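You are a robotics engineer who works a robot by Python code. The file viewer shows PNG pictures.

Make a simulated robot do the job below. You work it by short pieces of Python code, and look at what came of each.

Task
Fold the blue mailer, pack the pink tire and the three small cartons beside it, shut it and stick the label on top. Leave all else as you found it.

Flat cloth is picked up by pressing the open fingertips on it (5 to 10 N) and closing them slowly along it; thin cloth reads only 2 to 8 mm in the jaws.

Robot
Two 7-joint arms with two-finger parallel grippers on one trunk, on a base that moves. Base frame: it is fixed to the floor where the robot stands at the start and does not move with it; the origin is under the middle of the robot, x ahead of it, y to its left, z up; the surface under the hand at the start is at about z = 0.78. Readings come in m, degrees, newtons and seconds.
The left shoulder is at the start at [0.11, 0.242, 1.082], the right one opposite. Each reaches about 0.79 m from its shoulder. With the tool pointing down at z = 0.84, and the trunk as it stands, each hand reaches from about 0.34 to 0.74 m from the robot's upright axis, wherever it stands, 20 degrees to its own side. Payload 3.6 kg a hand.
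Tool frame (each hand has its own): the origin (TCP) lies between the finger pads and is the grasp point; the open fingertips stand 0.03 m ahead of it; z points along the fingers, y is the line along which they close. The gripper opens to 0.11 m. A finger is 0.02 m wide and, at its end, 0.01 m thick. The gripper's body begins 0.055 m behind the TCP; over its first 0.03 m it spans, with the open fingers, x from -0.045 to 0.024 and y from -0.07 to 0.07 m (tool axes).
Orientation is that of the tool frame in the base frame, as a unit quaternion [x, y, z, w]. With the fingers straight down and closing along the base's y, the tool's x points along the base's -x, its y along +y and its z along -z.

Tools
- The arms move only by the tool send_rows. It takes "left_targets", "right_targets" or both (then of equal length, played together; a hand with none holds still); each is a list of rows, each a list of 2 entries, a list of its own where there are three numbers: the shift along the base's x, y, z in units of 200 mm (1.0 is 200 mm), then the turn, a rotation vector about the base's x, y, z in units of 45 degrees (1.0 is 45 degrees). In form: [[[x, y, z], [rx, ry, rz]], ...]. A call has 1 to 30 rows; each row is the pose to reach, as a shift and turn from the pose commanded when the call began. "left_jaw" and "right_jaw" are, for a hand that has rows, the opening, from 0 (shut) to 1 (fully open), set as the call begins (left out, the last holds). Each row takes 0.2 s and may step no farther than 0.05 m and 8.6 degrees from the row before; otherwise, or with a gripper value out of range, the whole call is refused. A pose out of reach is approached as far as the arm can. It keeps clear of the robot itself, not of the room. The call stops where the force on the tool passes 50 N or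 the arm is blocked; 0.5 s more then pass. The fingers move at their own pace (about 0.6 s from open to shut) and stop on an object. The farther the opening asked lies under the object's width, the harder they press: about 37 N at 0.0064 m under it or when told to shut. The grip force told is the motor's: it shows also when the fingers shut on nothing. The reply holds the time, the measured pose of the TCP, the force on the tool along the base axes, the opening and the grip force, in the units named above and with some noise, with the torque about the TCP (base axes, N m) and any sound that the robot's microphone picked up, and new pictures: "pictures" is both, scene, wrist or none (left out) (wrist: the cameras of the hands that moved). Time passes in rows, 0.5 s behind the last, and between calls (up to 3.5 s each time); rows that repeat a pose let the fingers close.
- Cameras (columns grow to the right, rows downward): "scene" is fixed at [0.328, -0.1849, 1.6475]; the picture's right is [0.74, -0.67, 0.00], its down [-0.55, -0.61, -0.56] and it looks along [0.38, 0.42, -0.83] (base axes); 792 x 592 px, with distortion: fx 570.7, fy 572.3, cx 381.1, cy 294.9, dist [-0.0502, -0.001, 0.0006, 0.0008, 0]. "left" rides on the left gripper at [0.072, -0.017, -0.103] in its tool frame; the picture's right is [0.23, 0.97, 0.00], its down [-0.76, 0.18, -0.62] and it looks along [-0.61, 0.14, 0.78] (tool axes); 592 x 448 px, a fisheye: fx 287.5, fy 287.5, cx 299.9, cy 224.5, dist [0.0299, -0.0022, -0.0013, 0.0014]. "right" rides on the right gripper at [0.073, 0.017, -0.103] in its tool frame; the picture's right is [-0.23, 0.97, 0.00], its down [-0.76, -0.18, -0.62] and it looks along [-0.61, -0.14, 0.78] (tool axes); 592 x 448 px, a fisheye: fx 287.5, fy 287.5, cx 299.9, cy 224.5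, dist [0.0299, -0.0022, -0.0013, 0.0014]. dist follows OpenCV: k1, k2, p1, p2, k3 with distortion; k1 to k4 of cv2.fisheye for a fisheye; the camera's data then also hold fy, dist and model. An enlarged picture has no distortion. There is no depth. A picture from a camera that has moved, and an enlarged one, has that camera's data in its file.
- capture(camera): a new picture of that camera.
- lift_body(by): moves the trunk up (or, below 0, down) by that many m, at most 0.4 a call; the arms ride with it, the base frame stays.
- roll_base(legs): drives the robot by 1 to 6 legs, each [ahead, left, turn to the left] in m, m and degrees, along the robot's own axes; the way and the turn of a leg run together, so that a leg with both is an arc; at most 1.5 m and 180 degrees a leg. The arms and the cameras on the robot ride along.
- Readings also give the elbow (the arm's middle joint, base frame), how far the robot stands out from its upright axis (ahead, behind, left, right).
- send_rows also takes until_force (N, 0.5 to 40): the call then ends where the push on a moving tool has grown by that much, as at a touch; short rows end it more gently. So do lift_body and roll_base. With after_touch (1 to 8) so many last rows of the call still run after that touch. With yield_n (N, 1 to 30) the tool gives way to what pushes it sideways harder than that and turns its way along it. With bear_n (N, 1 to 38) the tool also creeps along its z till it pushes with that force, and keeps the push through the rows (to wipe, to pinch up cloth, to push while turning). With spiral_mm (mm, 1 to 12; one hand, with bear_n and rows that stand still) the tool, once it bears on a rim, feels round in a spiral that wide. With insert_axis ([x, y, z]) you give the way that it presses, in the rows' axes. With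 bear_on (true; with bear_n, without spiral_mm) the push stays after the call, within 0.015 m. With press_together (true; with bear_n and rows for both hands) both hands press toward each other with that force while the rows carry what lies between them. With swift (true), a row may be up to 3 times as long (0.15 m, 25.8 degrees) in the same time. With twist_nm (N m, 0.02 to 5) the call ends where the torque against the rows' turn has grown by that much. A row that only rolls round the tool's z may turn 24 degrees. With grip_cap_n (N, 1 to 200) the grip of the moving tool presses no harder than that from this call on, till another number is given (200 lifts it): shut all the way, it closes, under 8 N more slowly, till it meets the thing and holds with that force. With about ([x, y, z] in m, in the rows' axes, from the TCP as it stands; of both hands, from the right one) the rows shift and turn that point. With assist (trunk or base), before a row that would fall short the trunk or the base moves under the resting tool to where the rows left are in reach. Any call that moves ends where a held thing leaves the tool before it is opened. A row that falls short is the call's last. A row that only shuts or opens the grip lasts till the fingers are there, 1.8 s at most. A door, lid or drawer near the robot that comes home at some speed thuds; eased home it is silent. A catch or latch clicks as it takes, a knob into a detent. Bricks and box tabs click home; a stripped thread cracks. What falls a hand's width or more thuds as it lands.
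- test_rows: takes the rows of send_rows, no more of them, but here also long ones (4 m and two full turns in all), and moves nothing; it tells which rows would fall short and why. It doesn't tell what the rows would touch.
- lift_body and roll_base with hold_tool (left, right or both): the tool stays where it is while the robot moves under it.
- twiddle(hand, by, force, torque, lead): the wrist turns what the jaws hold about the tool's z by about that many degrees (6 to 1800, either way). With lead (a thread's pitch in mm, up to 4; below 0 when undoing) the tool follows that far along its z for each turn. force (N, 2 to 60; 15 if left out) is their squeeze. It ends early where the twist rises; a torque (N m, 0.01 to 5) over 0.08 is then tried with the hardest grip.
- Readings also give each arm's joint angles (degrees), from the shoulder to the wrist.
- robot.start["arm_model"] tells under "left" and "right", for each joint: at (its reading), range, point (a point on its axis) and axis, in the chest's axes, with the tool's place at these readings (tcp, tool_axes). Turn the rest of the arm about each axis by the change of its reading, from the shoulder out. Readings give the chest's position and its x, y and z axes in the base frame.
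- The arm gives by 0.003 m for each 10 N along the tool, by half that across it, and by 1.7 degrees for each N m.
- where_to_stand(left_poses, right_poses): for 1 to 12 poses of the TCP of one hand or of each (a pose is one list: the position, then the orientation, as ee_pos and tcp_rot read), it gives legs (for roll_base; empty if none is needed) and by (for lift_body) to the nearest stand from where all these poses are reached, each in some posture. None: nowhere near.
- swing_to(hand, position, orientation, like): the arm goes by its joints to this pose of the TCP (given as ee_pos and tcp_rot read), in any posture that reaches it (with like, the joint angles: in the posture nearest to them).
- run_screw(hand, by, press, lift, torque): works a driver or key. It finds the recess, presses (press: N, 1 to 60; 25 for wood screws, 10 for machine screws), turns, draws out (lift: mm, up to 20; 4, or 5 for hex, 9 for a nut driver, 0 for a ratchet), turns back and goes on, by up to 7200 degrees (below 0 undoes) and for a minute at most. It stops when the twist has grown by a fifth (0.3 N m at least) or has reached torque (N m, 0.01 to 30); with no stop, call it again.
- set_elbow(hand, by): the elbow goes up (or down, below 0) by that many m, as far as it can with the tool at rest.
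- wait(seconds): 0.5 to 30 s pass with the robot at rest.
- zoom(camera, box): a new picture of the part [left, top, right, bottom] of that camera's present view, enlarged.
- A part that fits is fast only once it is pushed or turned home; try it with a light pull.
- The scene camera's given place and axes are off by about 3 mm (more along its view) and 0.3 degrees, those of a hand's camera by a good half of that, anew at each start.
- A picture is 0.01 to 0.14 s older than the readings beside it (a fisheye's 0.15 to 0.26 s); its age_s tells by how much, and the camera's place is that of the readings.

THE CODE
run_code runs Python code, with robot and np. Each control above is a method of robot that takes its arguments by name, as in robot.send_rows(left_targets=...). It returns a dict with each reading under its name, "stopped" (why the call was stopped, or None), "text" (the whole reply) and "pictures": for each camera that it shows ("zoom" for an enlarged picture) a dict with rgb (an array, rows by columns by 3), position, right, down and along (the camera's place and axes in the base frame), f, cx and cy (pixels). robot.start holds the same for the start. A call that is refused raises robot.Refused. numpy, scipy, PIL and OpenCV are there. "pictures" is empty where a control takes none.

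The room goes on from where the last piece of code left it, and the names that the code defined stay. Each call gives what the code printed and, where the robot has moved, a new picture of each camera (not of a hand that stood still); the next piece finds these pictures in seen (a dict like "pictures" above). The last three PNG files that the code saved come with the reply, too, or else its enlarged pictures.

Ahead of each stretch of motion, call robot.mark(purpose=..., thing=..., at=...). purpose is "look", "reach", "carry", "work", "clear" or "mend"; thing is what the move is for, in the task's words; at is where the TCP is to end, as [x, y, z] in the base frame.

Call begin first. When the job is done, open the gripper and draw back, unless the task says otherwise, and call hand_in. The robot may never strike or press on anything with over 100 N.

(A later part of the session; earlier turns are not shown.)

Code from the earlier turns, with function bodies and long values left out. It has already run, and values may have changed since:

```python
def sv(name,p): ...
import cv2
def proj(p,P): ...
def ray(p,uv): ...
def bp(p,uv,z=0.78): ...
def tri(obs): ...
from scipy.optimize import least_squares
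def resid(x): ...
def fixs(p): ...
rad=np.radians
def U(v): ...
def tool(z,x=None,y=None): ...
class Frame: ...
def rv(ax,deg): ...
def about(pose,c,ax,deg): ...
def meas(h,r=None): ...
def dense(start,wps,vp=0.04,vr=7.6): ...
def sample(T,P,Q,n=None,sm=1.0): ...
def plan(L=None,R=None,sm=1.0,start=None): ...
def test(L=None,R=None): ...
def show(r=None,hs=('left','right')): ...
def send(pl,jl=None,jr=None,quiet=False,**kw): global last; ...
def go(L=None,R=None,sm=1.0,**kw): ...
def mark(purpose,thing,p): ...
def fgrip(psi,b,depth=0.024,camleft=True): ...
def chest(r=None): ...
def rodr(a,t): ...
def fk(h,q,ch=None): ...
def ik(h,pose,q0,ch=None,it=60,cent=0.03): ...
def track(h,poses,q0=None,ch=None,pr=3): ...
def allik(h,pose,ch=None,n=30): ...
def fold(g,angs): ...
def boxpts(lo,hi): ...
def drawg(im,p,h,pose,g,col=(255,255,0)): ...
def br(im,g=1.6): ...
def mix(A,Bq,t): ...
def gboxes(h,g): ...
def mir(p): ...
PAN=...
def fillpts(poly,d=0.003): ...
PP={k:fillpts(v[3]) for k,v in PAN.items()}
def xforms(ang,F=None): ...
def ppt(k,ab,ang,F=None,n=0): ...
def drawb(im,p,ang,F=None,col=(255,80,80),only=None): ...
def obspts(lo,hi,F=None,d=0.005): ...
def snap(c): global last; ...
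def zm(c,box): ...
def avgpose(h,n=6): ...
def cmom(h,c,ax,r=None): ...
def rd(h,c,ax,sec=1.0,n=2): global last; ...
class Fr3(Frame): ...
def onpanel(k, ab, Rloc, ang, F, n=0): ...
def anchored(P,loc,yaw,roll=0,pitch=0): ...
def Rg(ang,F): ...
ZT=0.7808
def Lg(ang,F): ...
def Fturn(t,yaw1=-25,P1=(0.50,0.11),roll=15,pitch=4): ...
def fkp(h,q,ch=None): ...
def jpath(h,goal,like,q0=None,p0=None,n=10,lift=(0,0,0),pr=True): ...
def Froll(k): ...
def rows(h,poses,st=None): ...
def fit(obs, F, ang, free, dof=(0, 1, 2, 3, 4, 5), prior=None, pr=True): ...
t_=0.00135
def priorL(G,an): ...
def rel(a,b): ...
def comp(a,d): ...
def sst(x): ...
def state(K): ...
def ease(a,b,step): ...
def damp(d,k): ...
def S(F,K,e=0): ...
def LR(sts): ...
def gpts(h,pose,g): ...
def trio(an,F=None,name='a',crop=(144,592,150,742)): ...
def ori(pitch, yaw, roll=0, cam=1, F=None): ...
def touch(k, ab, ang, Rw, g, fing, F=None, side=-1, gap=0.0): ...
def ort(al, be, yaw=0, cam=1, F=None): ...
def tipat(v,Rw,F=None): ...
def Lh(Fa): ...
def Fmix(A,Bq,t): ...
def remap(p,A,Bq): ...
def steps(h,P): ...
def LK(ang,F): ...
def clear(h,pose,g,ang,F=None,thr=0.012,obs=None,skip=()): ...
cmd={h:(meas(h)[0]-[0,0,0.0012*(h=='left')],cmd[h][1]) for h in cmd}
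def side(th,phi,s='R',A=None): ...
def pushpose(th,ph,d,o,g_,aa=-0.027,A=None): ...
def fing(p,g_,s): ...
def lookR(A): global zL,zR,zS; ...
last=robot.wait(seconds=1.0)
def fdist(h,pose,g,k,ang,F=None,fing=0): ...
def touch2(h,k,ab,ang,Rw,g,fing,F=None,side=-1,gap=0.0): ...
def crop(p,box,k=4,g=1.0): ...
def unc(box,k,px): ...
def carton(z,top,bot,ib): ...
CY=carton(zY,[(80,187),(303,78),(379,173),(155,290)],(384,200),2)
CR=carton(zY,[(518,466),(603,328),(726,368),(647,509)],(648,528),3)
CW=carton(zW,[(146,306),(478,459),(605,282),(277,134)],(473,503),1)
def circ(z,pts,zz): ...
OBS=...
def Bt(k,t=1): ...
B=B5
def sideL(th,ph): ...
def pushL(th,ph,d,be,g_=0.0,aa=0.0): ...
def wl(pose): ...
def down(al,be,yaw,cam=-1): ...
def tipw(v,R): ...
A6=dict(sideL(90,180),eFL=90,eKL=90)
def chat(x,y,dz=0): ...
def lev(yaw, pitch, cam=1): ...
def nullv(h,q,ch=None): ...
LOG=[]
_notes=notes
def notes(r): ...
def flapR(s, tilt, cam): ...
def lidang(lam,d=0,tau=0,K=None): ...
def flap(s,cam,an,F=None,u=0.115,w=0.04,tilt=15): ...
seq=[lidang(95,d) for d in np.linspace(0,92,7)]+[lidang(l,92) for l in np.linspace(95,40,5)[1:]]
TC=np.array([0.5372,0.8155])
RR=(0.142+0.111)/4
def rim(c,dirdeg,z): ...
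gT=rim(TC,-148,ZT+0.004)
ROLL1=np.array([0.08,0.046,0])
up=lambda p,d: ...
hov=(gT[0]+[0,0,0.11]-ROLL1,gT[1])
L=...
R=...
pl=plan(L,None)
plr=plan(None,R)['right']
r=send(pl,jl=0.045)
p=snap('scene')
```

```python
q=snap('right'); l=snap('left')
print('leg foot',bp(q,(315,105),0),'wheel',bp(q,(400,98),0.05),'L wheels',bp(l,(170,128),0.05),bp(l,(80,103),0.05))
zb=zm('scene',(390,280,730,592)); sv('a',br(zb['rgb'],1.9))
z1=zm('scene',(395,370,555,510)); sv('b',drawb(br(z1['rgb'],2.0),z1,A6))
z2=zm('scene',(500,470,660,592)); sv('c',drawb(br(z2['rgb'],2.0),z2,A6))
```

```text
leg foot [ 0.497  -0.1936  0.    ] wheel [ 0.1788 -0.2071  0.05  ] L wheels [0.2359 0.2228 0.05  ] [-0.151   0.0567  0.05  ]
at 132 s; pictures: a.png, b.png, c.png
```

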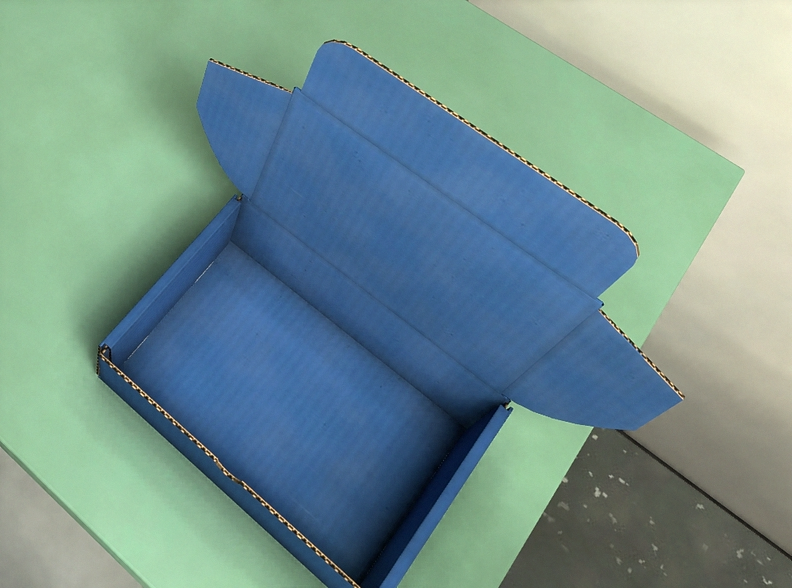

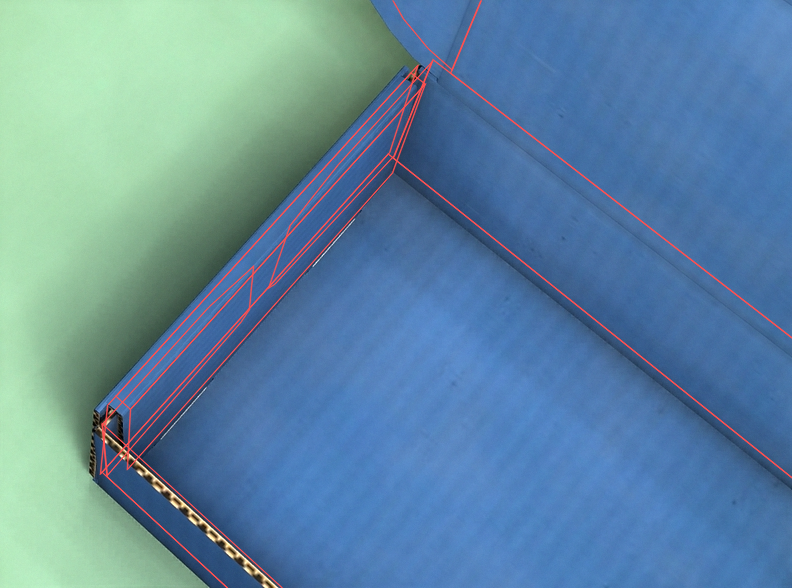

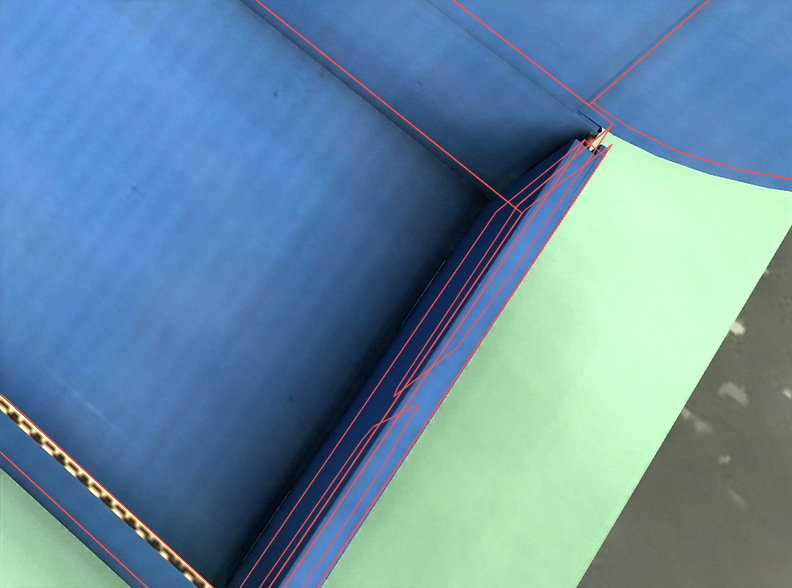

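```python
obs=[(z1,'base',(0.083,0.1177,t_),(394,171)),(z1,'base',(-0.0856,0.1268,-t_),(91,477)),(z1,'oL',(0.0852,0.2045,-t_),(404,67)),(z1,'oL',(-0.0852,0.2045,-t_),(94,411)),
     (z2,'base',(0.083,-0.1177,t_),(488,202)),(z2,'oR',(0.0852,-0.2045,-t_),(608,149)),
     (zb,'dL',(0.296,0.1835),(211,59),0.002),(zb,'dR',(0.296,-0.1835),(684,398),0.002),(zb,'lid',(0.3272,0.115),(295,87),0.002),(zb,'lid',(0.3272,-0.115),(604,303),0.002)]
print(B.o,B.R.as_euler('ZXY',degrees=True))
B6,A6b=fit(obs,Fr3(B.o,rv([0,0,1],4.7)),dict(A6,lid=0),['K','lid'],dof=(0,1,5))
B=B6; A6=A6b
mark('reach','pink tire',up(gT,0.11))
r=robot.roll_base(legs=[[0.08,0.046,0]]); last=r; notes(r); print(r['stopped'],r['robot x, y, heading'],r['chest position'],r['left_elbow'])
for h in cmd: cmd[h]=meas(h)
show()
l=snap('left'); im=br(l['rgb'],1.3).copy()
th=np.linspace(0,2*np.pi,80)
for rr,zz in ((0.071,0.025),(0.0555,0.025),(0.071,0)):
    cv2.polylines(im,[(proj(l,np.c_[TC[0]+rr*np.cos(th),TC[1]+rr*np.sin(th),np.full(80,ZT+zz)])*8).astype(np.int32)],True,(0,255,255),1,cv2.LINE_AA,3)
sv('a',cv2.resize(im,None,fx=2,fy=2,interpolation=cv2.INTER_CUBIC))
```

```text
[ 0.615  -0.135   0.7826] [4.7 0.  0. ]
o [ 0.6116 -0.1342  0.7826] ypr [5. 0. 0.] {'F': 85.2, 'K': 89.3, 'oR': 90.0, 'sR': 90.0, 'iR': 90.0, 'eFR': 90.0, 'eKR': 90.0, 'eKL': 90.0, 'eFL': 90.0, 'oL': 90.0, 'sL': 90.0, 'iL': 90.0, 'lid': -5.2} res [0.4 1.4 0.5 0.8 1.  0.4 0.5 0.3 0.3 0.2]
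None [0.1756, 0.0493, -0.3] [0.239, 0.045, 1.1567] [0.2817, 0.5856, 1.0524]
left tcp [0.4842 0.7829 0.9252] tipB [-0.0472  0.9249  0.1126] F_B [0.4 0.6 0.1] M_B [-0.02 -0.03 -0.02] gap 0.0458 err mm [0. 0. 0.] deg 0.0 q [6.7, 69.1, 34.7, 62.3, 104.7, -132.8, -48.4]
right tcp [ 0.5955 -0.3741  0.9896] tipB [-0.0367 -0.2375  0.177 ] F_B [ 0.6  0.5 -0.3] M_B [-0.03 -0.02  0.  ] gap 0.0359 err mm [0. 0. 0.] deg 0.0 q [66.6, 77.6, -46.7, 112.1, 132.8, -127.4, -18.3]
at 134 s; pictures: scene, right, left, a.png
```

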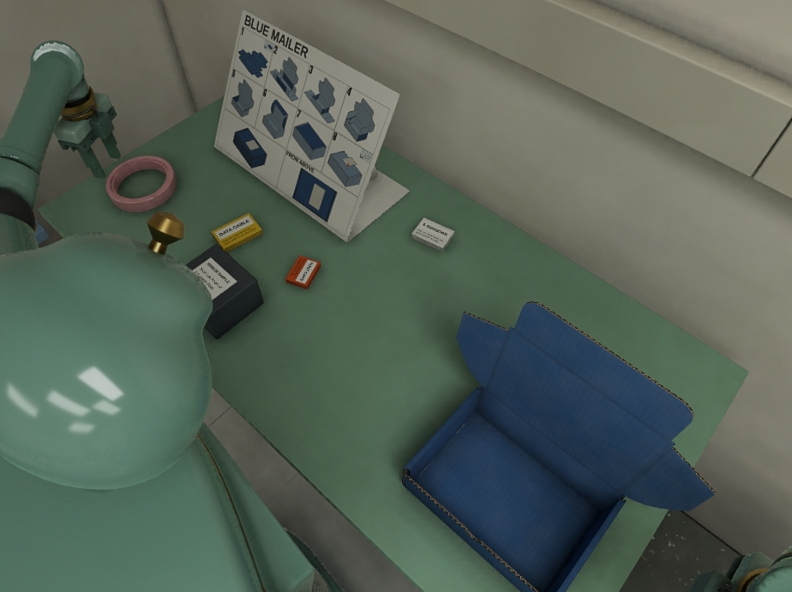

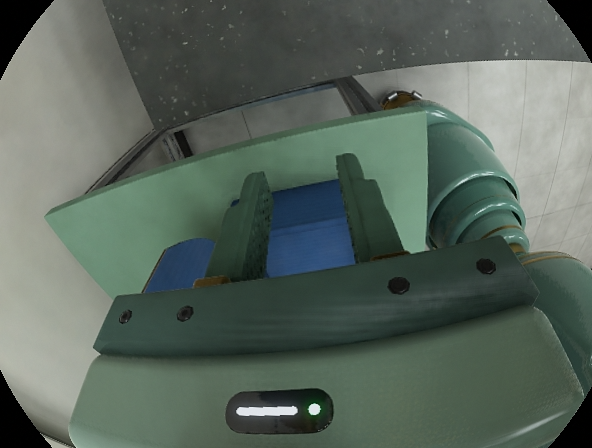

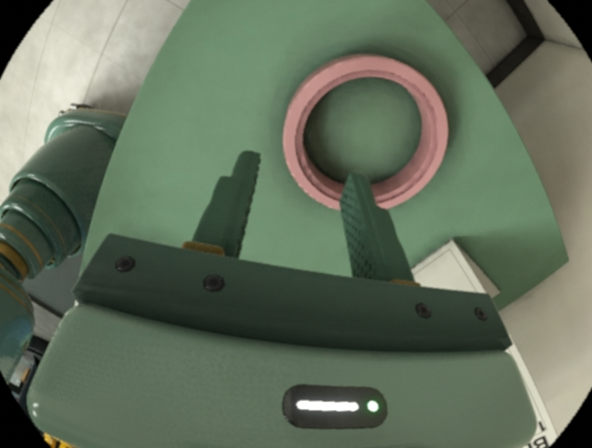

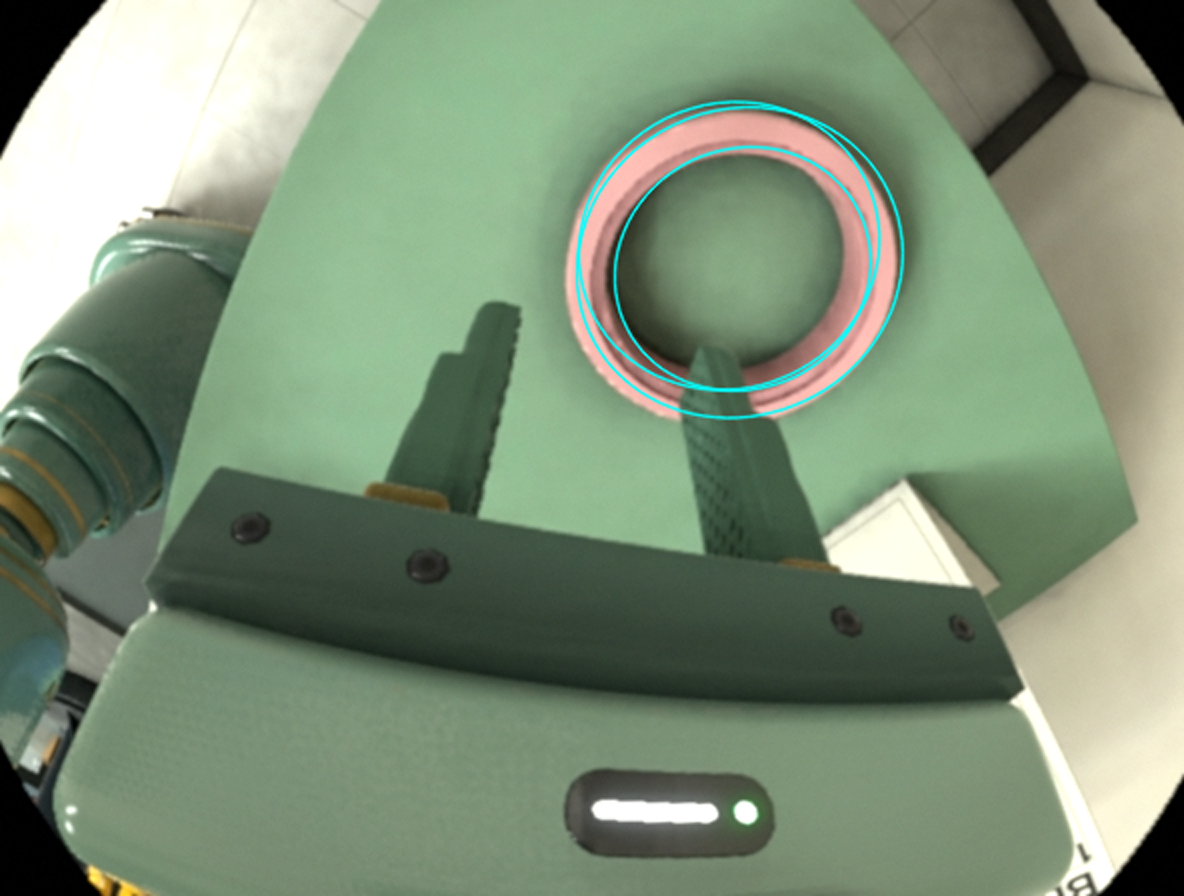

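```python
def ringfit(p,c0,z0=ZT,h=0.025,draw=None):
    im=p['rgb'].astype(int); m=((im[...,0]-im[...,1])>8).astype(np.uint8)
    n,lab,st,cen=cv2.connectedComponentsWithStats(m); u=proj(p,[*c0,z0+0.01])
    k=1+np.argmax([s[4]/(1+np.linalg.norm(c-u)/30)**3 for s,c in zip(st[1:],cen[1:])]); m=(lab==k).astype(np.uint8)
    cs,_=cv2.findContours(m,cv2.RETR_LIST,cv2.CHAIN_APPROX_NONE); P=np.vstack(cs).reshape(-1,2).astype(float)[::2]
    D=np.array([ray(p,x) for x in P]); o=p['position']
    def rad_(c,z): 
        X=o+D*((z-o[2])/D[:,2])[:,None]; return np.hypot(X[:,0]-c[0],X[:,1]-c[1])
    def res(x):
        a,b=rad_(x,z0+0.001),rad_(x,z0+h-0.001); ro=np.minimum(a,b)-x[2]; ri=np.maximum(a,b)-x[3]
        return np.where(np.abs(ro)<np.abs(ri),ro,ri)
    so=least_squares(res,[*c0,0.071,0.054],loss='cauchy',f_scale=0.001); return so.x,np.median(np.abs(so.fun))
print(ringfit(l,TC)); zt=zm('scene',(95,145,190,220)); print(ringfit(zt,TC))
zl=zm('left',(270,35,470,225)); print(ringfit(zl,TC)); sv('a',br(zl['rgb'],1.3))
```

```text
(array([0.5379, 0.8106, 0.0723, 0.0562]), np.float64(0.00029560798443958175))
(array([0.5374, 0.816 , 0.0719, 0.0561]), np.float64(0.0002686760854029302))
(array([0.5383, 0.8106, 0.0724, 0.0563]), np.float64(0.00014393264448631787))
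at 134 s; pictures: a.png
```

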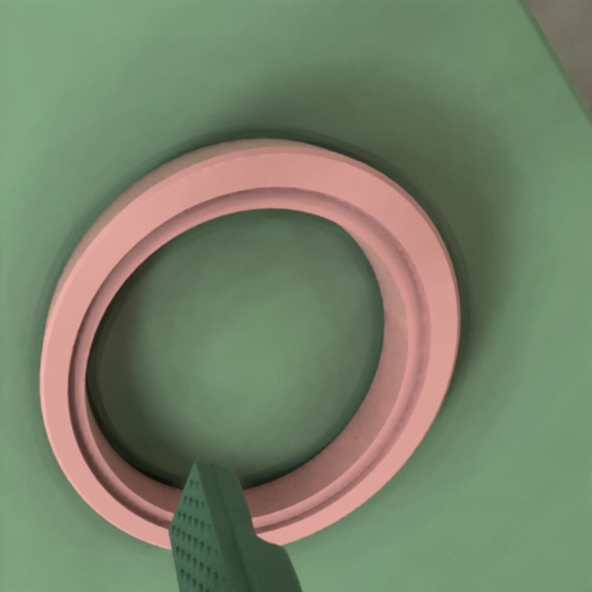

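```python
TC=np.array([0.5381,0.8112]); RR=0.0642
gT=rim(TC,-148,ZT+0.006)
mark('reach','pink tire',gT)
r=go([up(gT,0.03),gT+(0.6,)])
print(r['left_elbow'])
if not r['stopped'] and abs(r['left_ft_force'][2])<3:
    r=send({'left':[cmd['left']]},jl=0.0,grip_cap_n=30); print(r['left_gripper_force'])
```

```text
left tcp [0.483  0.7771 0.8182] tipB [-0.0489  0.9191  0.0056] F_B [ 0.3 -0.2  1. ] M_B [-0.01  0.01 -0.03] gap 0.0458 err mm [-0.7 -0.1  1.4] deg 0.0 q [10.1, 59.9, 28.8, 55.8, 87.5, -114.8, -63.1]
[0.2875, 0.5665, 1.0112]
left tcp [0.4828 0.7771 0.8183] tipB [-0.0491  0.9191  0.0057] F_B [-1.8 -1.1  2. ] M_B [ 0.21 -0.03  0.1 ] gap 0.0146 err mm [-0.9 -0.1  1.5] deg 0.1 q [10.0, 59.9, 28.8, 55.8, 87.4, -114.7, -62.9]
25.6
at 136 s; pictures: scene, left
```

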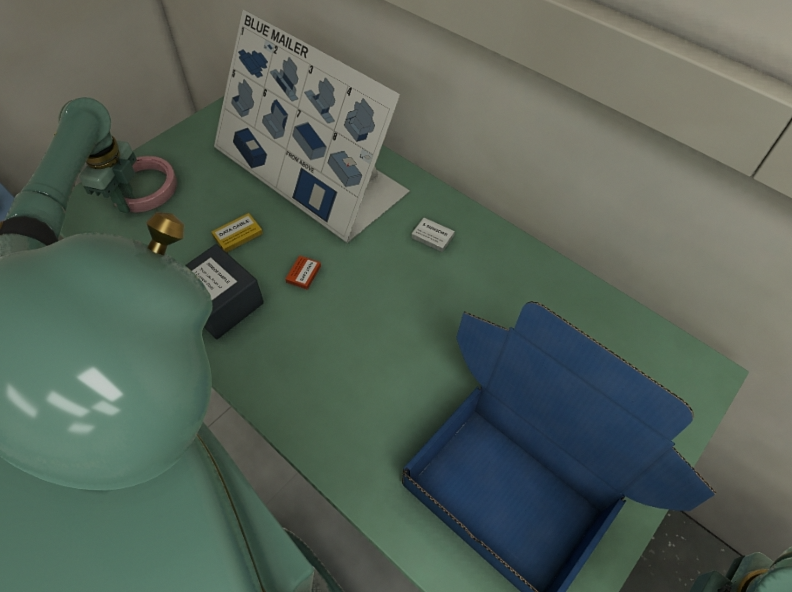

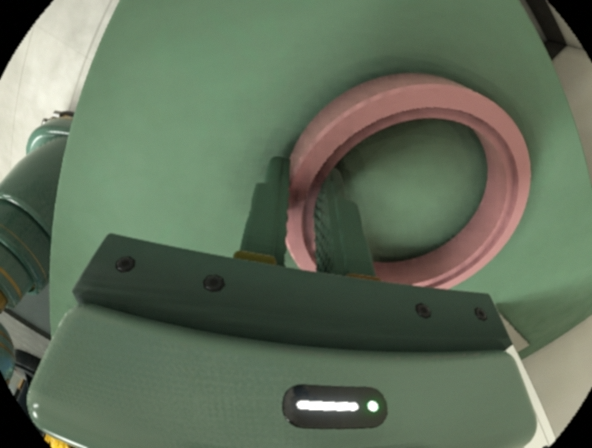

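```python
def bytire(c,yaw,z):
    R=down(0,0,yaw); return tipw(np.array([c[0],c[1],z])-R.apply([0,RR,0]),R)
cT=B.p((0.004,-0.0324,0))
hT=bytire(B.p((-0.002,-0.030,0)),-119,0.887)
L=[up(cmd['left'],0.025)+(0.6,),tipw((0.492,0.755,0.865),down(0,0,-60)),tipw((0.545,0.60,0.915),down(0,0,-75)),tipw((0.585,0.35,0.925),down(0,0,-95)),
   bytire(B.p((-0.012,0.21,0)),-110,0.91),bytire(B.p((-0.010,0.05,0)),-117,0.895),hT+(0.8,)]
pl=plan(L); print(len(pl['left']),steps('left',pl['left']))
def tireclear(p):
    P=p[0]+p[1].apply([[0.0723*np.cos(t),RR+0.0723*np.sin(t),z] for t in th[::3] for z in(0.037,0.012)]); T=xforms(A6); o={}
    S={k:PP[k]@T[k][0].T+T[k][1] for k in PAN}; S.update(OBS)
    for k,Q in S.items():
        d=np.linalg.norm(P[:,None]-Q[None],axis=2).min()
        if d<0.025: o[k]=round(d*1000)
    return o
print([(i,tireclear(p),clear('left',p,0.015,A6,thr=0.025)) for i,p in enumerate(pl['left']) if tireclear(p) or clear('left',p,0.015,A6,thr=0.025)])
track('left',pl['left'],pr=5); test(pl['left'][-30:])
```

```text
27 (np.float64(0.04), np.float64(3.5))
[(0, {}, {'table': 'tip+ 18'}), (24, {'lid': 22}, {}), (25, {'lid': 19}, {}), (26, {'K': 25, 'lid': 17}, {})]
0 [   9.   61.   29.   57.   89. -116.  -62.] err 0.000 elb [0.29 0.57 1.01] wr [0.48 0.78 1.02]
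5 [ -13.   71.   36.   94.  119. -128.  -31.] err 0.000 elb [0.25 0.59 1.07] wr [0.53 0.65 1.12]
10 [-17. 103.  18. 120. 122. -90. -25.] err 0.000 elb [0.32 0.59 1.21] wr [0.57 0.45 1.14]
15 [-39. 138.  39. 131. 119. -66. -10.] err 0.000 elb [0.46 0.48 1.29] wr [0.56 0.26 1.14]
20 [-65. 146.  83. 131. 113. -90.  14.] err 0.076 elb [0.53 0.44 1.22] wr [0.52 0.15 1.19]
25 [-52. 146.  79. 127. 101. -68.   3.] err 0.306 elb [0.51 0.44 1.28] wr [0.54 0.15 1.24]
26 [-52. 146.  78. 126.  99. -65.   1.] err 0.313 elb [0.51 0.44 1.28] wr [0.54 0.15 1.24]
every row is in reach
at 136 s; pictures: scene
```

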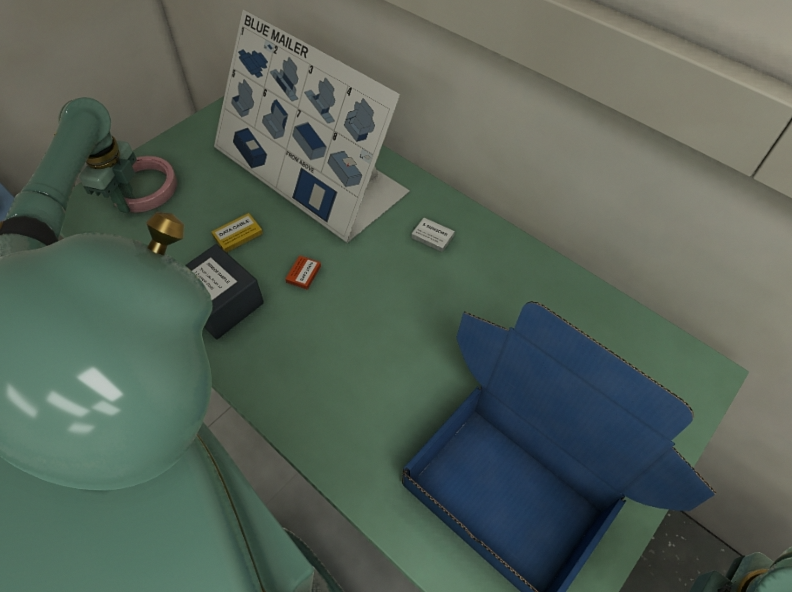

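```python
mark('carry','pink tire',bytire(cT,-119,0.791))
r=send(pl); print(r['left_elbow'])
l=snap('left'); p=snap('scene'); m=meas('left')
def drawring(im,p,c,R=None):
    for rr,zz in ((0.0723,0.025),(0.0562,0.025),(0.0723,0)):
        cv2.polylines(im,[(proj(p,np.c_[c[0]+rr*np.cos(th),c[1]+rr*np.sin(th),np.full(80,c[2]+zz)])*8).astype(np.int32)],True,(0,255,255),1,cv2.LINE_AA,3)
    return im
c=m[0]+m[1].apply([0,RR,0.0375])
sv('a',cv2.resize(drawring(drawb(br(l['rgb'],1.4).copy(),l,A6),l,c),None,fx=2,fy=2,interpolation=cv2.INTER_CUBIC))
```

```text
left tcp [ 0.5556 -0.1332  0.9171] tipB [-0.0559  0.0059  0.1045] F_B [-0.2 -1.7 -1.5] M_B [ 0.05  0.07 -0.03] gap 0.0146 err mm [-0.5 -0.   0.1] deg 0.3 q [77.7, -20.6, -76.4, 73.3, 110.3, -129.9, 16.4]
[0.5231, 0.1515, 1.0535]
at 142 s; pictures: scene, left, a.png
```

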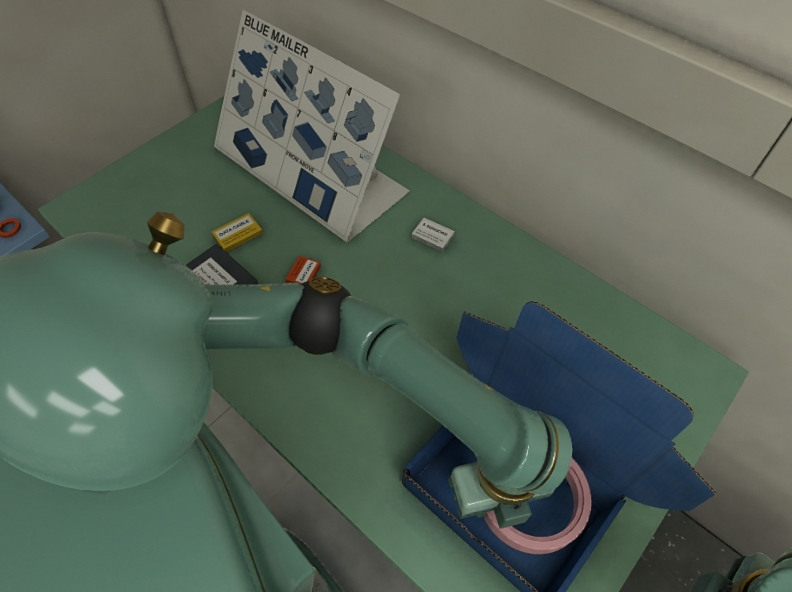

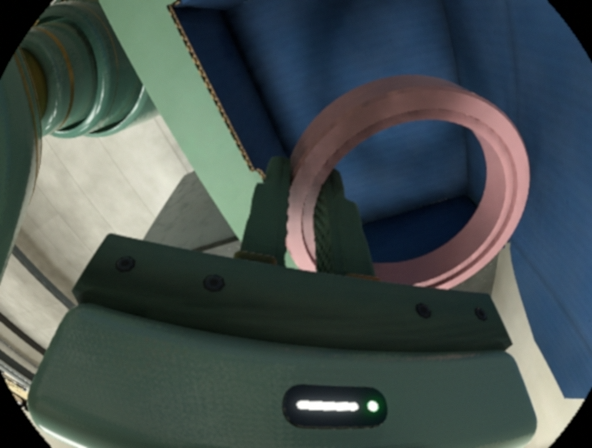

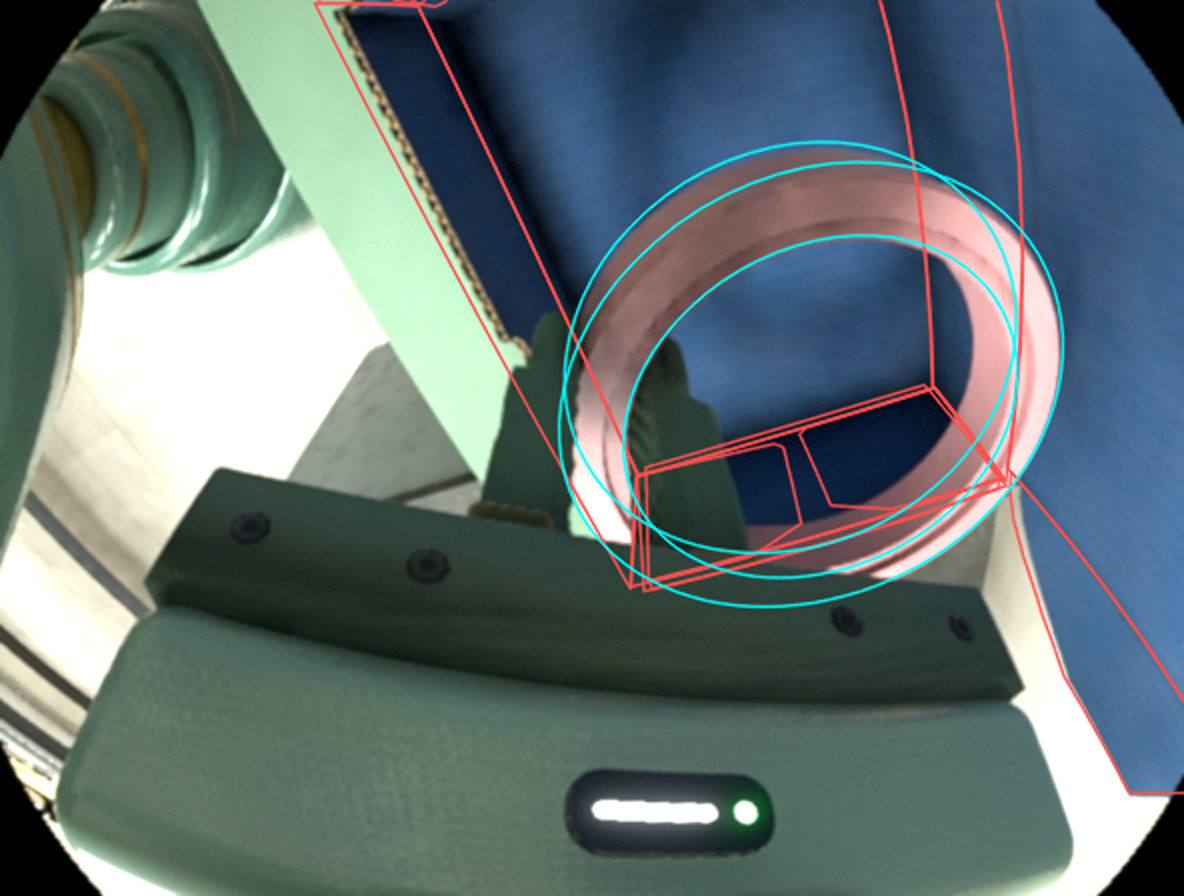

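```python
A6['F']=90
cT=B.p((0.0035,-0.0324,0)); pT=bytire(cT,-119,0.7925)
pl=plan([up(pT,0.06),up(pT,0.012),pT+(0.3,)])
t=robot.test_rows(left_targets=rows('left',pl['left']))['text']; print(t,[clear('left',p,0.024,A6,thr=0.006) for p in pl['left']])
def gcart(C,yaw,tilt=0,dz=0.003):
    R=down(tilt,0,yaw); return tipw((C['c'][0],C['c'][1],ZT+dz+0.01*np.sin(rad(abs(tilt)))),R)
gY=gcart(CY,-96); hY=up(gY,0.075)
if 'every row' in t:
    mark('carry','pink tire',pT); r=send(pl); print(r['left_elbow'])
    if not r['stopped'] and abs(r['left_ft_force'][2])<6:
        mark('reach','yellow carton',gY)
        pl=plan([up(pT,0.02)+(0.5,),up(pT,0.085),tipw((0.562,-0.03,0.90),down(0,0,-116)),tipw((0.595,0.30,0.91),down(0,0,-105)),tipw((0.61,0.50,0.895),down(0,0,-98)),hY+(0.8,)])
        pl['left']=[cmd['left']]+pl['left']
        print(len(pl['left']),[(i,clear('left',p,0.024,A6,thr=0.015)) for i,p in enumerate(pl['left']) if i>4 and clear('left',p,0.024,A6,thr=0.015)])
        t=robot.test_rows(left_targets=rows('left',pl['left']))['text']; print(t)
        if 'every row' in t:
            r=send(pl,jl=0.024); print(r['left_elbow'])
            l=snap('left'); im=br(l['rgb'],1.3).copy()
            for C in (CY,CR,CW): cv2.polylines(im,[(proj(l,C['C'])*8).astype(np.int32)],True,(0,255,255),1,cv2.LINE_AA,3)
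            sv('a',cv2.resize(im,None,fx=2,fy=2,interpolation=cv2.INTER_CUBIC))
```

```text
every row is in reach [{}, {}, {}, {}, {}]
left tcp [ 0.5624 -0.134   0.8218] tipB [-0.049   0.0045  0.0092] F_B [-0.8  0.6 -0.7] M_B [ 0.05  0.01 -0.03] gap 0.0146 err mm [ 0.6  1.1 -0.7] deg 0.3 q [66.5, -21.2, -79.7, 64.6, 91.0, -117.0, 1.5]
[0.4944, 0.1446, 1.0033]
23 []
every row is in reach
left tcp [0.614  0.5627 0.889 ] tipB [0.0628 0.6941 0.0764] F_B [-0.5  0.3  0. ] M_B [-0.01 -0.02  0.  ] gap 0.0236 err mm [ 1.4 -0.8  0.2] deg 0.2 q [46.9, 79.3, -41.6, 93.7, 114.0, -104.3, -51.9]
[0.3276, 0.591, 1.1036]
at 149 s; pictures: scene, left, a.png
```

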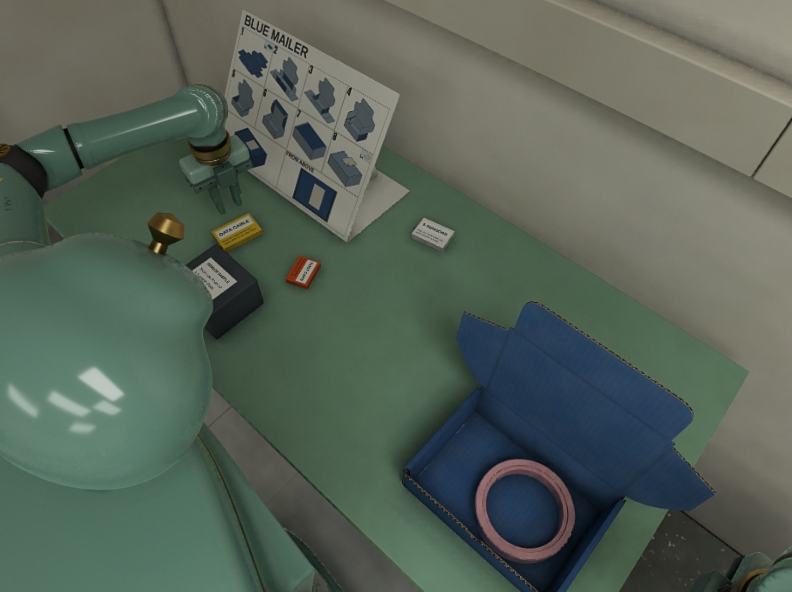

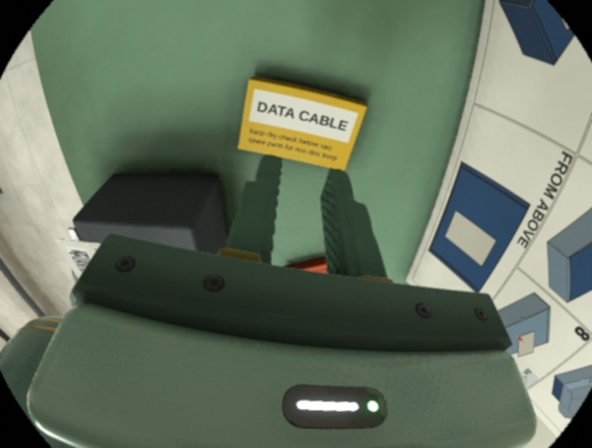

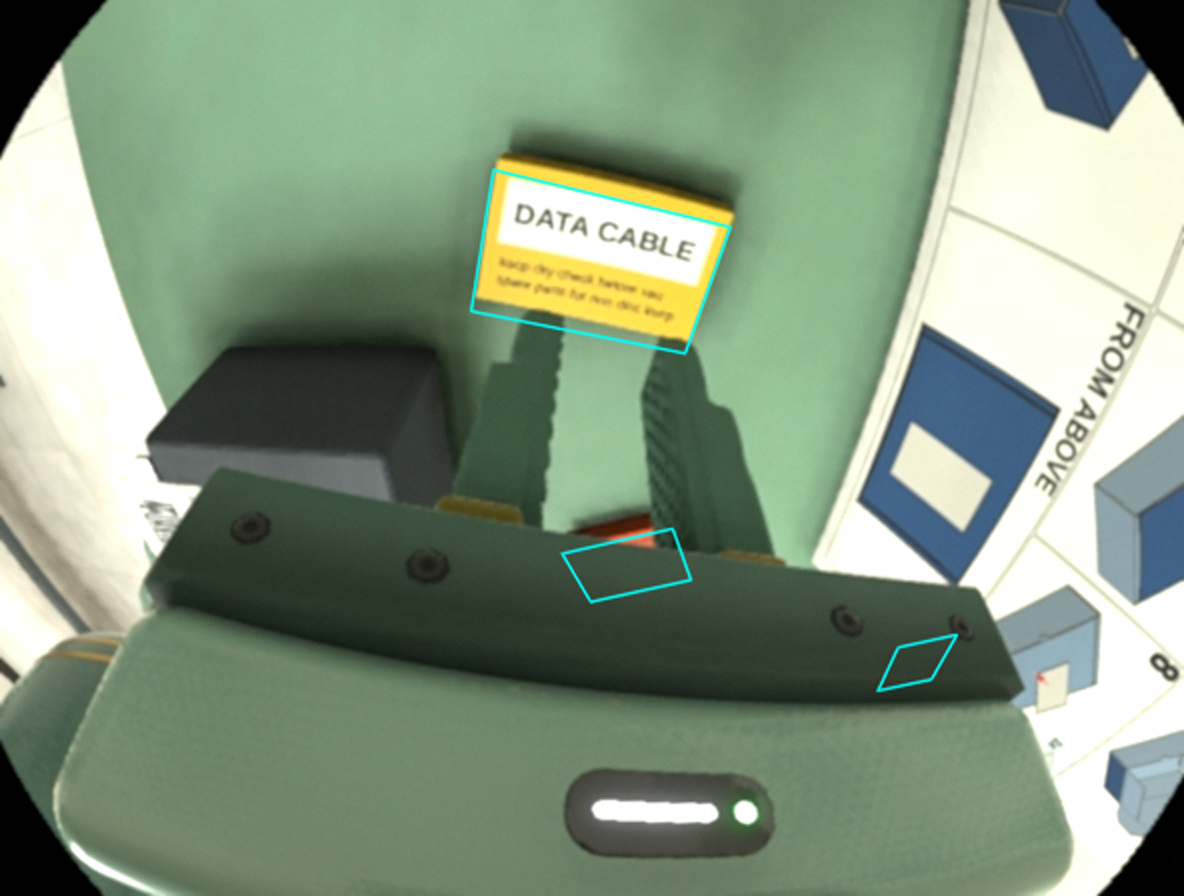

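```python
def cart(p,pxs,h,k=2):
    C=np.array([bp(p,unc((0,0),k,x),ZT+h) for x in pxs]); e1=(C[1]-C[0]+C[2]-C[3])/2; e2=(C[3]-C[0]+C[2]-C[1])/2
    if np.linalg.norm(e2)>np.linalg.norm(e1): e1,e2=e2,e1
    a=(np.degrees(np.arctan2(e1[1],e1[0]))+90)%180-90
    d=dict(c=C.mean(0),h=h,L=np.linalg.norm(e1),W=np.linalg.norm(e2),ang=a,C=C); print(d['c'],'L %.4f W %.4f ang %.1f'%(d['L'],d['W'],a)); return d
CY2=cart(l,[(495,166),(731,222),(686,340),(474,298)],0.0137)
print('tire in B',B.inv([*ringfit(zm('scene',(460,445,590,575)),cT[:2],0.784)[0][:2],0.784]))
CY2['c']=0.7*CY2['c']+0.3*CY['c']
gY=gcart(CY2,-96,dz=0.003)
cmd['left']=(meas('left')[0],cmd['left'][1])
mark('reach','yellow carton',gY)
r=go([up(gY,0.03)+(0.5,),gY+(0.4,)],jl=0.108); print(r['left_elbow'])
if not r['stopped'] and abs(r['left_ft_force'][2])<3:
    r=send({'left':[cmd['left']]},jl=0.0,grip_cap_n=15); print(r['left_gripper_force'])
```

```text
[0.6128 0.5671 0.7945] L 0.0834 W 0.0503 ang -5.9
tire in B [ 0.0044 -0.0292  0.0014]
left tcp [0.612  0.5652 0.8104] tipB [ 0.0612  0.6968 -0.0022] F_B [0.3 0.9 0.6] M_B [0.   0.02 0.01] gap 0.1074 err mm [-0.8 -0.8 -3.4] deg 0.2 q [39.9, 74.4, -43.4, 88.1, 103.8, -92.3, -59.0]
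[0.3331, 0.5818, 1.0732]
left tcp [0.6123 0.5651 0.8102] tipB [ 0.0613  0.6967 -0.0024] F_B [ 0.5 -0.1  0.4] M_B [-0.   -0.02  0.04] gap 0.0834 err mm [-0.5 -0.9 -3.6] deg 0.4 q [40.1, 74.1, -43.4, 87.8, 103.9, -92.7, -58.9]
13.4
at 152 s; pictures: scene, left, 359_zoom.png
```

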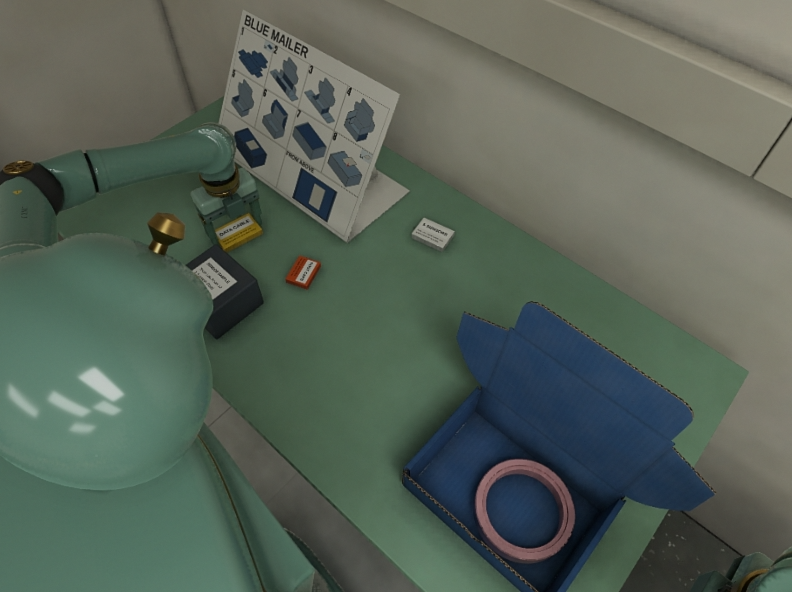

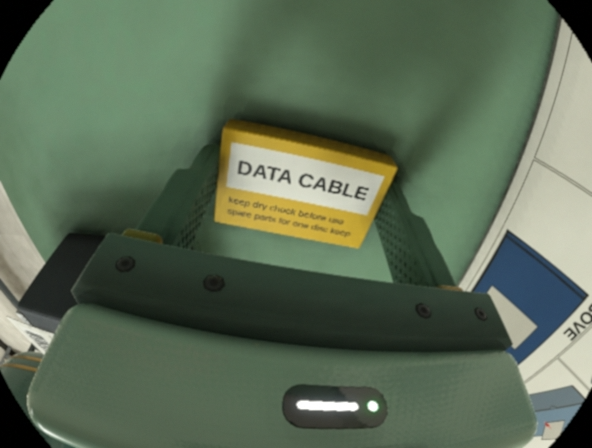

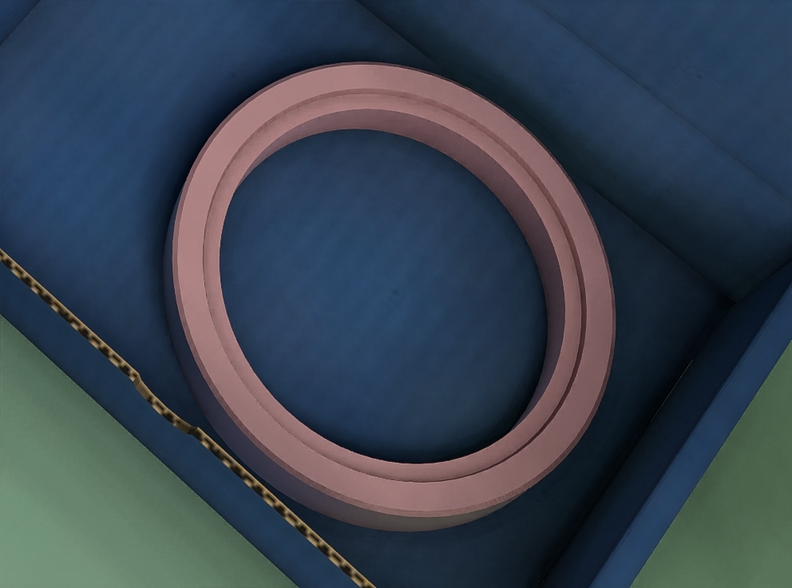

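```python
cmd['left']=(meas('left')[0],cmd['left'][1])
YW=-85
def inbox(a,b,z,tilt=0,yaw=YW): return tipw(B.p((a,b,0))+[0,0,z-B.o[2]],down(tilt,0,yaw))
pY=inbox(0.003,0.076,0.7865)
L=[up(cmd['left'],0.03)+(0.6,),tipw((0.63,0.52,0.88),down(0,0,-95)),tipw((0.625,0.30,0.905),down(0,0,-90)),inbox(-0.006,0.22,0.90),inbox(-0.002,0.10,0.888),inbox(0.001,0.074,0.865)+(0.8,),up(pY,0.015)+(0.8,),pY+(0.3,)]
pl=plan(L); print(len(pl['left']),steps('left',pl['left']))
def heldclear(p,L_,W_,h,tilt=0,thr=0.015):
    Rc=p[1]*rv([0,1,0],tilt); c=p[0]+p[1].apply([0,0,.03])
    P=c+Rc.apply([[x,y,z] for x in np.linspace(-W_/2,W_/2,7) for y in np.linspace(-L_/2,L_/2,9) for z in(0.004,0.004-h)]); T=xforms(A6); o={}
    S={k:PP[k]@T[k][0].T+T[k][1] for k in PAN if k!='base'}; S.update(OBS)
    for k,Q in S.items():
        d=np.linalg.norm(P[:,None]-Q[None],axis=2).min()
        if d<thr: o[k]=round(d*1000)
    return o
chk=[(i,heldclear(p,0.084,0.052,0.014),clear('left',p,0.084,A6,thr=0.012,skip=('base',))) for i,p in enumerate(pl['left'])]; print([c for c in chk if c[1] or c[2]])
t=robot.test_rows(left_targets=rows('left',pl['left']))['text']; print(t)
```

```text
23 (np.float64(0.04), np.float64(0.9))
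[(0, {}, {'table': 'tip+ 11'}), (18, {'sL': 13, 'iL': 13}, {}), (21, {}, {'table': 'tip+ 12'}), (22, {}, {'table': 'tip+ 6'})]
every row is in reach
at 152 s; pictures: scene
```

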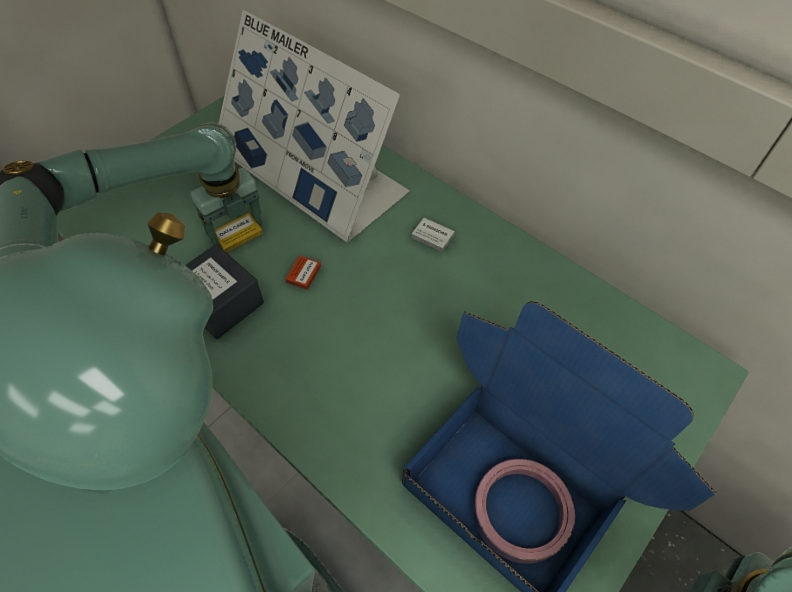

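```python
pY=inbox(0.003,0.076,0.7855)
L=[up(cmd['left'],0.03)+(0.6,),tipw((0.63,0.52,0.88),down(0,0,-95)),tipw((0.625,0.30,0.905),down(0,0,-90)),inbox(-0.006,0.22,0.902),inbox(-0.002,0.088,0.895),inbox(0.001,0.073,0.868)+(0.8,),up(pY,0.015)+(0.8,),pY+(0.3,)]
mark('carry','yellow carton',pY); r=go(L); print(r['left_elbow'],r['chest position'])
```

```text
left tcp [ 0.6081 -0.0554  0.8184] tipB [0.0033 0.0789 0.0058] F_B [ 0.5 -0.  -1.4] M_B [-0.01  0.02 -0.02] gap 0.0833 err mm [0.1 2.8 2.9] deg 0.2 q [69.3, -6.6, -79.5, 75.6, 95.6, -116.3, 32.0]
[0.5262, 0.2228, 0.9987] [0.241, 0.047, 1.1556]
at 158 s; pictures: scene, left
```

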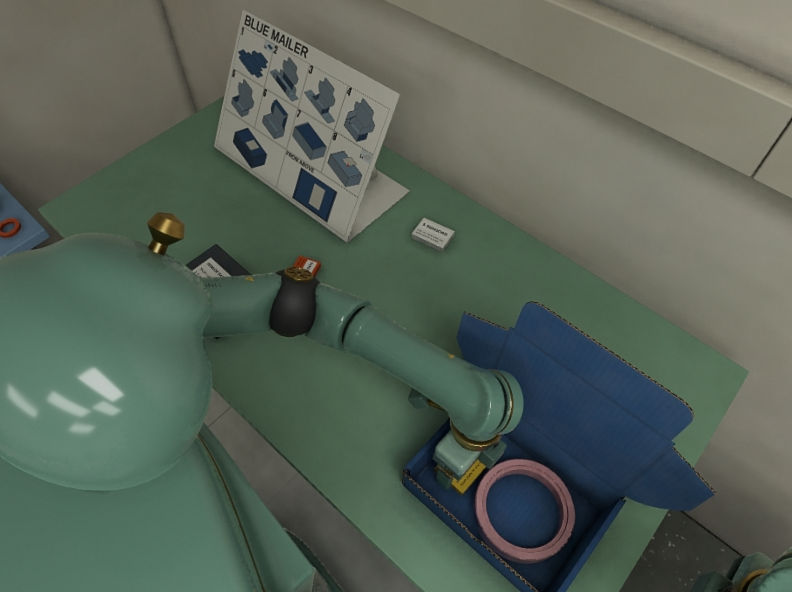

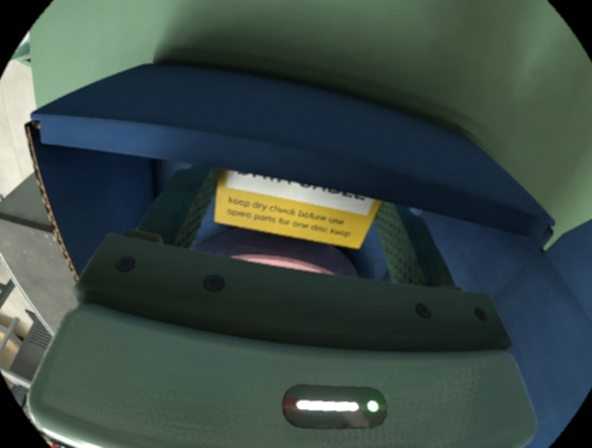

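```python
c=cmd['left']; tg=(c[0]+B.R.apply([0,-0.0025,-0.006]),c[1])
r=send({'left':[tg]},until_force=2.5); print(meas('left')[0][2]-0.03)
for tilt in (12,16,20,24):
    gW=gcart(CW,16,tilt,dz=0.003)
    P=[up(cmd['left'],0.1),tipw((0.62,0.15,0.90),down(0,0,-60)),tipw((0.75,0.28,0.89),down(tilt*0.7,0,-10)),(gW[0]-gW[1].apply([0,0,0.07]),gW[1]),gW]
    w=gW[0]-gW[1].apply([0,0,.19]); print(tilt,np.linalg.norm(w-[0.264,0.289,1.156]).round(3),robot.test_rows(left_targets=rows('left',P))['text'])
```

```text
>> stopped in row 1 (left hand): the force on the tool changed by as much as was asked; the commanded pose now lies on the row's line, as far along as the tool got
STOPPED stopped in row 1 (left hand): the force on the tool changed by as much as was asked; the commanded pose now lies on the row's line, as far along as the tool got
left tcp [ 0.6084 -0.0578  0.815 ] tipB [0.0034 0.0765 0.0024] F_B [-0.9  0.4  0.5] M_B [-0.03 -0.02  0.  ] gap 0.0833 err mm [0. 0. 0.] deg 0.0 q [69.1, -6.9, -79.6, 75.0, 95.1, -115.9, 31.5]
0.7849999999999999
12 0.609 left hand would fall short: row 5 (row 5: the arm is stretched; short by 0.018 m and 0.0 degrees; the last pose is in reach with the trunk moved by -0.1 m; with assist the robot looks for a place from which the rows are in reach)
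16 0.596 every row is in reach
20 0.584 every row is in reach
24 0.572 every row is in reach
at 159 s; pictures: scene
```

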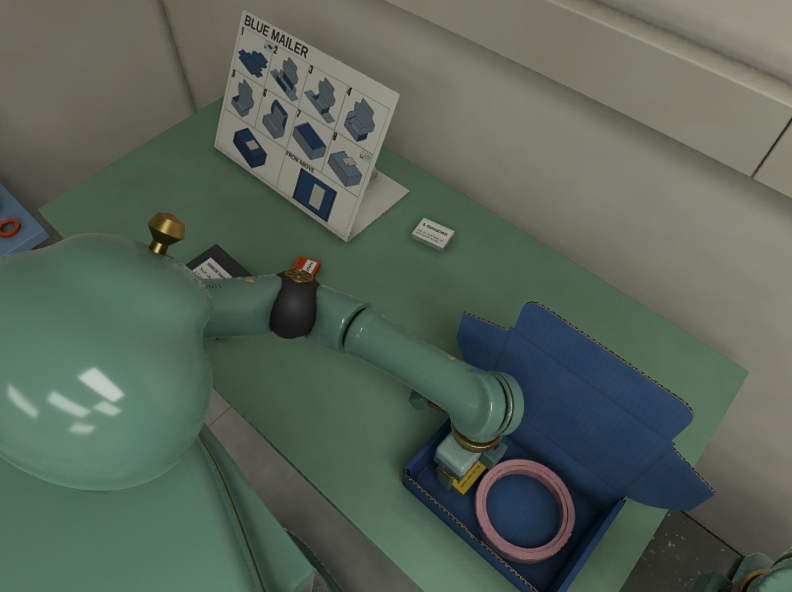

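```python
TW=21
gW=gcart(CW,16,TW,dz=0.003); hW=(gW[0]-gW[1].apply([0,0,0.065]),gW[1])
c=cmd['left']
L=[up(c,0.02)+(0.5,),up(c,0.095),inbox(-0.004,0.17,0.90,0,-68),tipw((0.66,0.19,0.90),down(7,0,-35)),tipw((0.79,0.265,0.875),down(16,0,0)),hW+(0.8,)]
pl=plan(L); pl['left']=[c]+pl['left']; print(len(pl['left']),steps('left',pl['left']))
print([(i,clear('left',p,0.096,A6,thr=0.02,skip=('base',))) for i,p in enumerate(pl['left']) if i>3 and clear('left',p,0.096,A6,thr=0.02,skip=('base',))])
t=robot.test_rows(left_targets=rows('left',pl['left']))['text']; print(t)
if 'every row' in t:
    mark('reach','white carton',gW); r=send(pl,jl=0.096); print(r['left_elbow'])
    l=snap('left'); im=br(l['rgb'],1.2).copy()
    cv2.polylines(im,[(proj(l,CW['C'])*8).astype(np.int32)],True,(0,255,255),1,cv2.LINE_AA,3)
    sv('a',cv2.resize(im,None,fx=2,fy=2,interpolation=cv2.INTER_CUBIC))
```

```text
20 (np.float64(0.038), np.float64(7.3))
[]
every row is in reach
left tcp [0.8655 0.2888 0.8785] tipB [0.3001 0.4014 0.0678] F_B [ 0.2  0.4 -0.4] M_B [ 0.01 -0.   -0.02] gap 0.0957 err mm [1.4 0.5 2.4] deg 0.4 q [79.3, 25.5, -67.5, 60.2, 79.4, -92.6, 76.5]
[0.5413, 0.3969, 1.0602]
at 164 s; pictures: scene, left, a.png
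```

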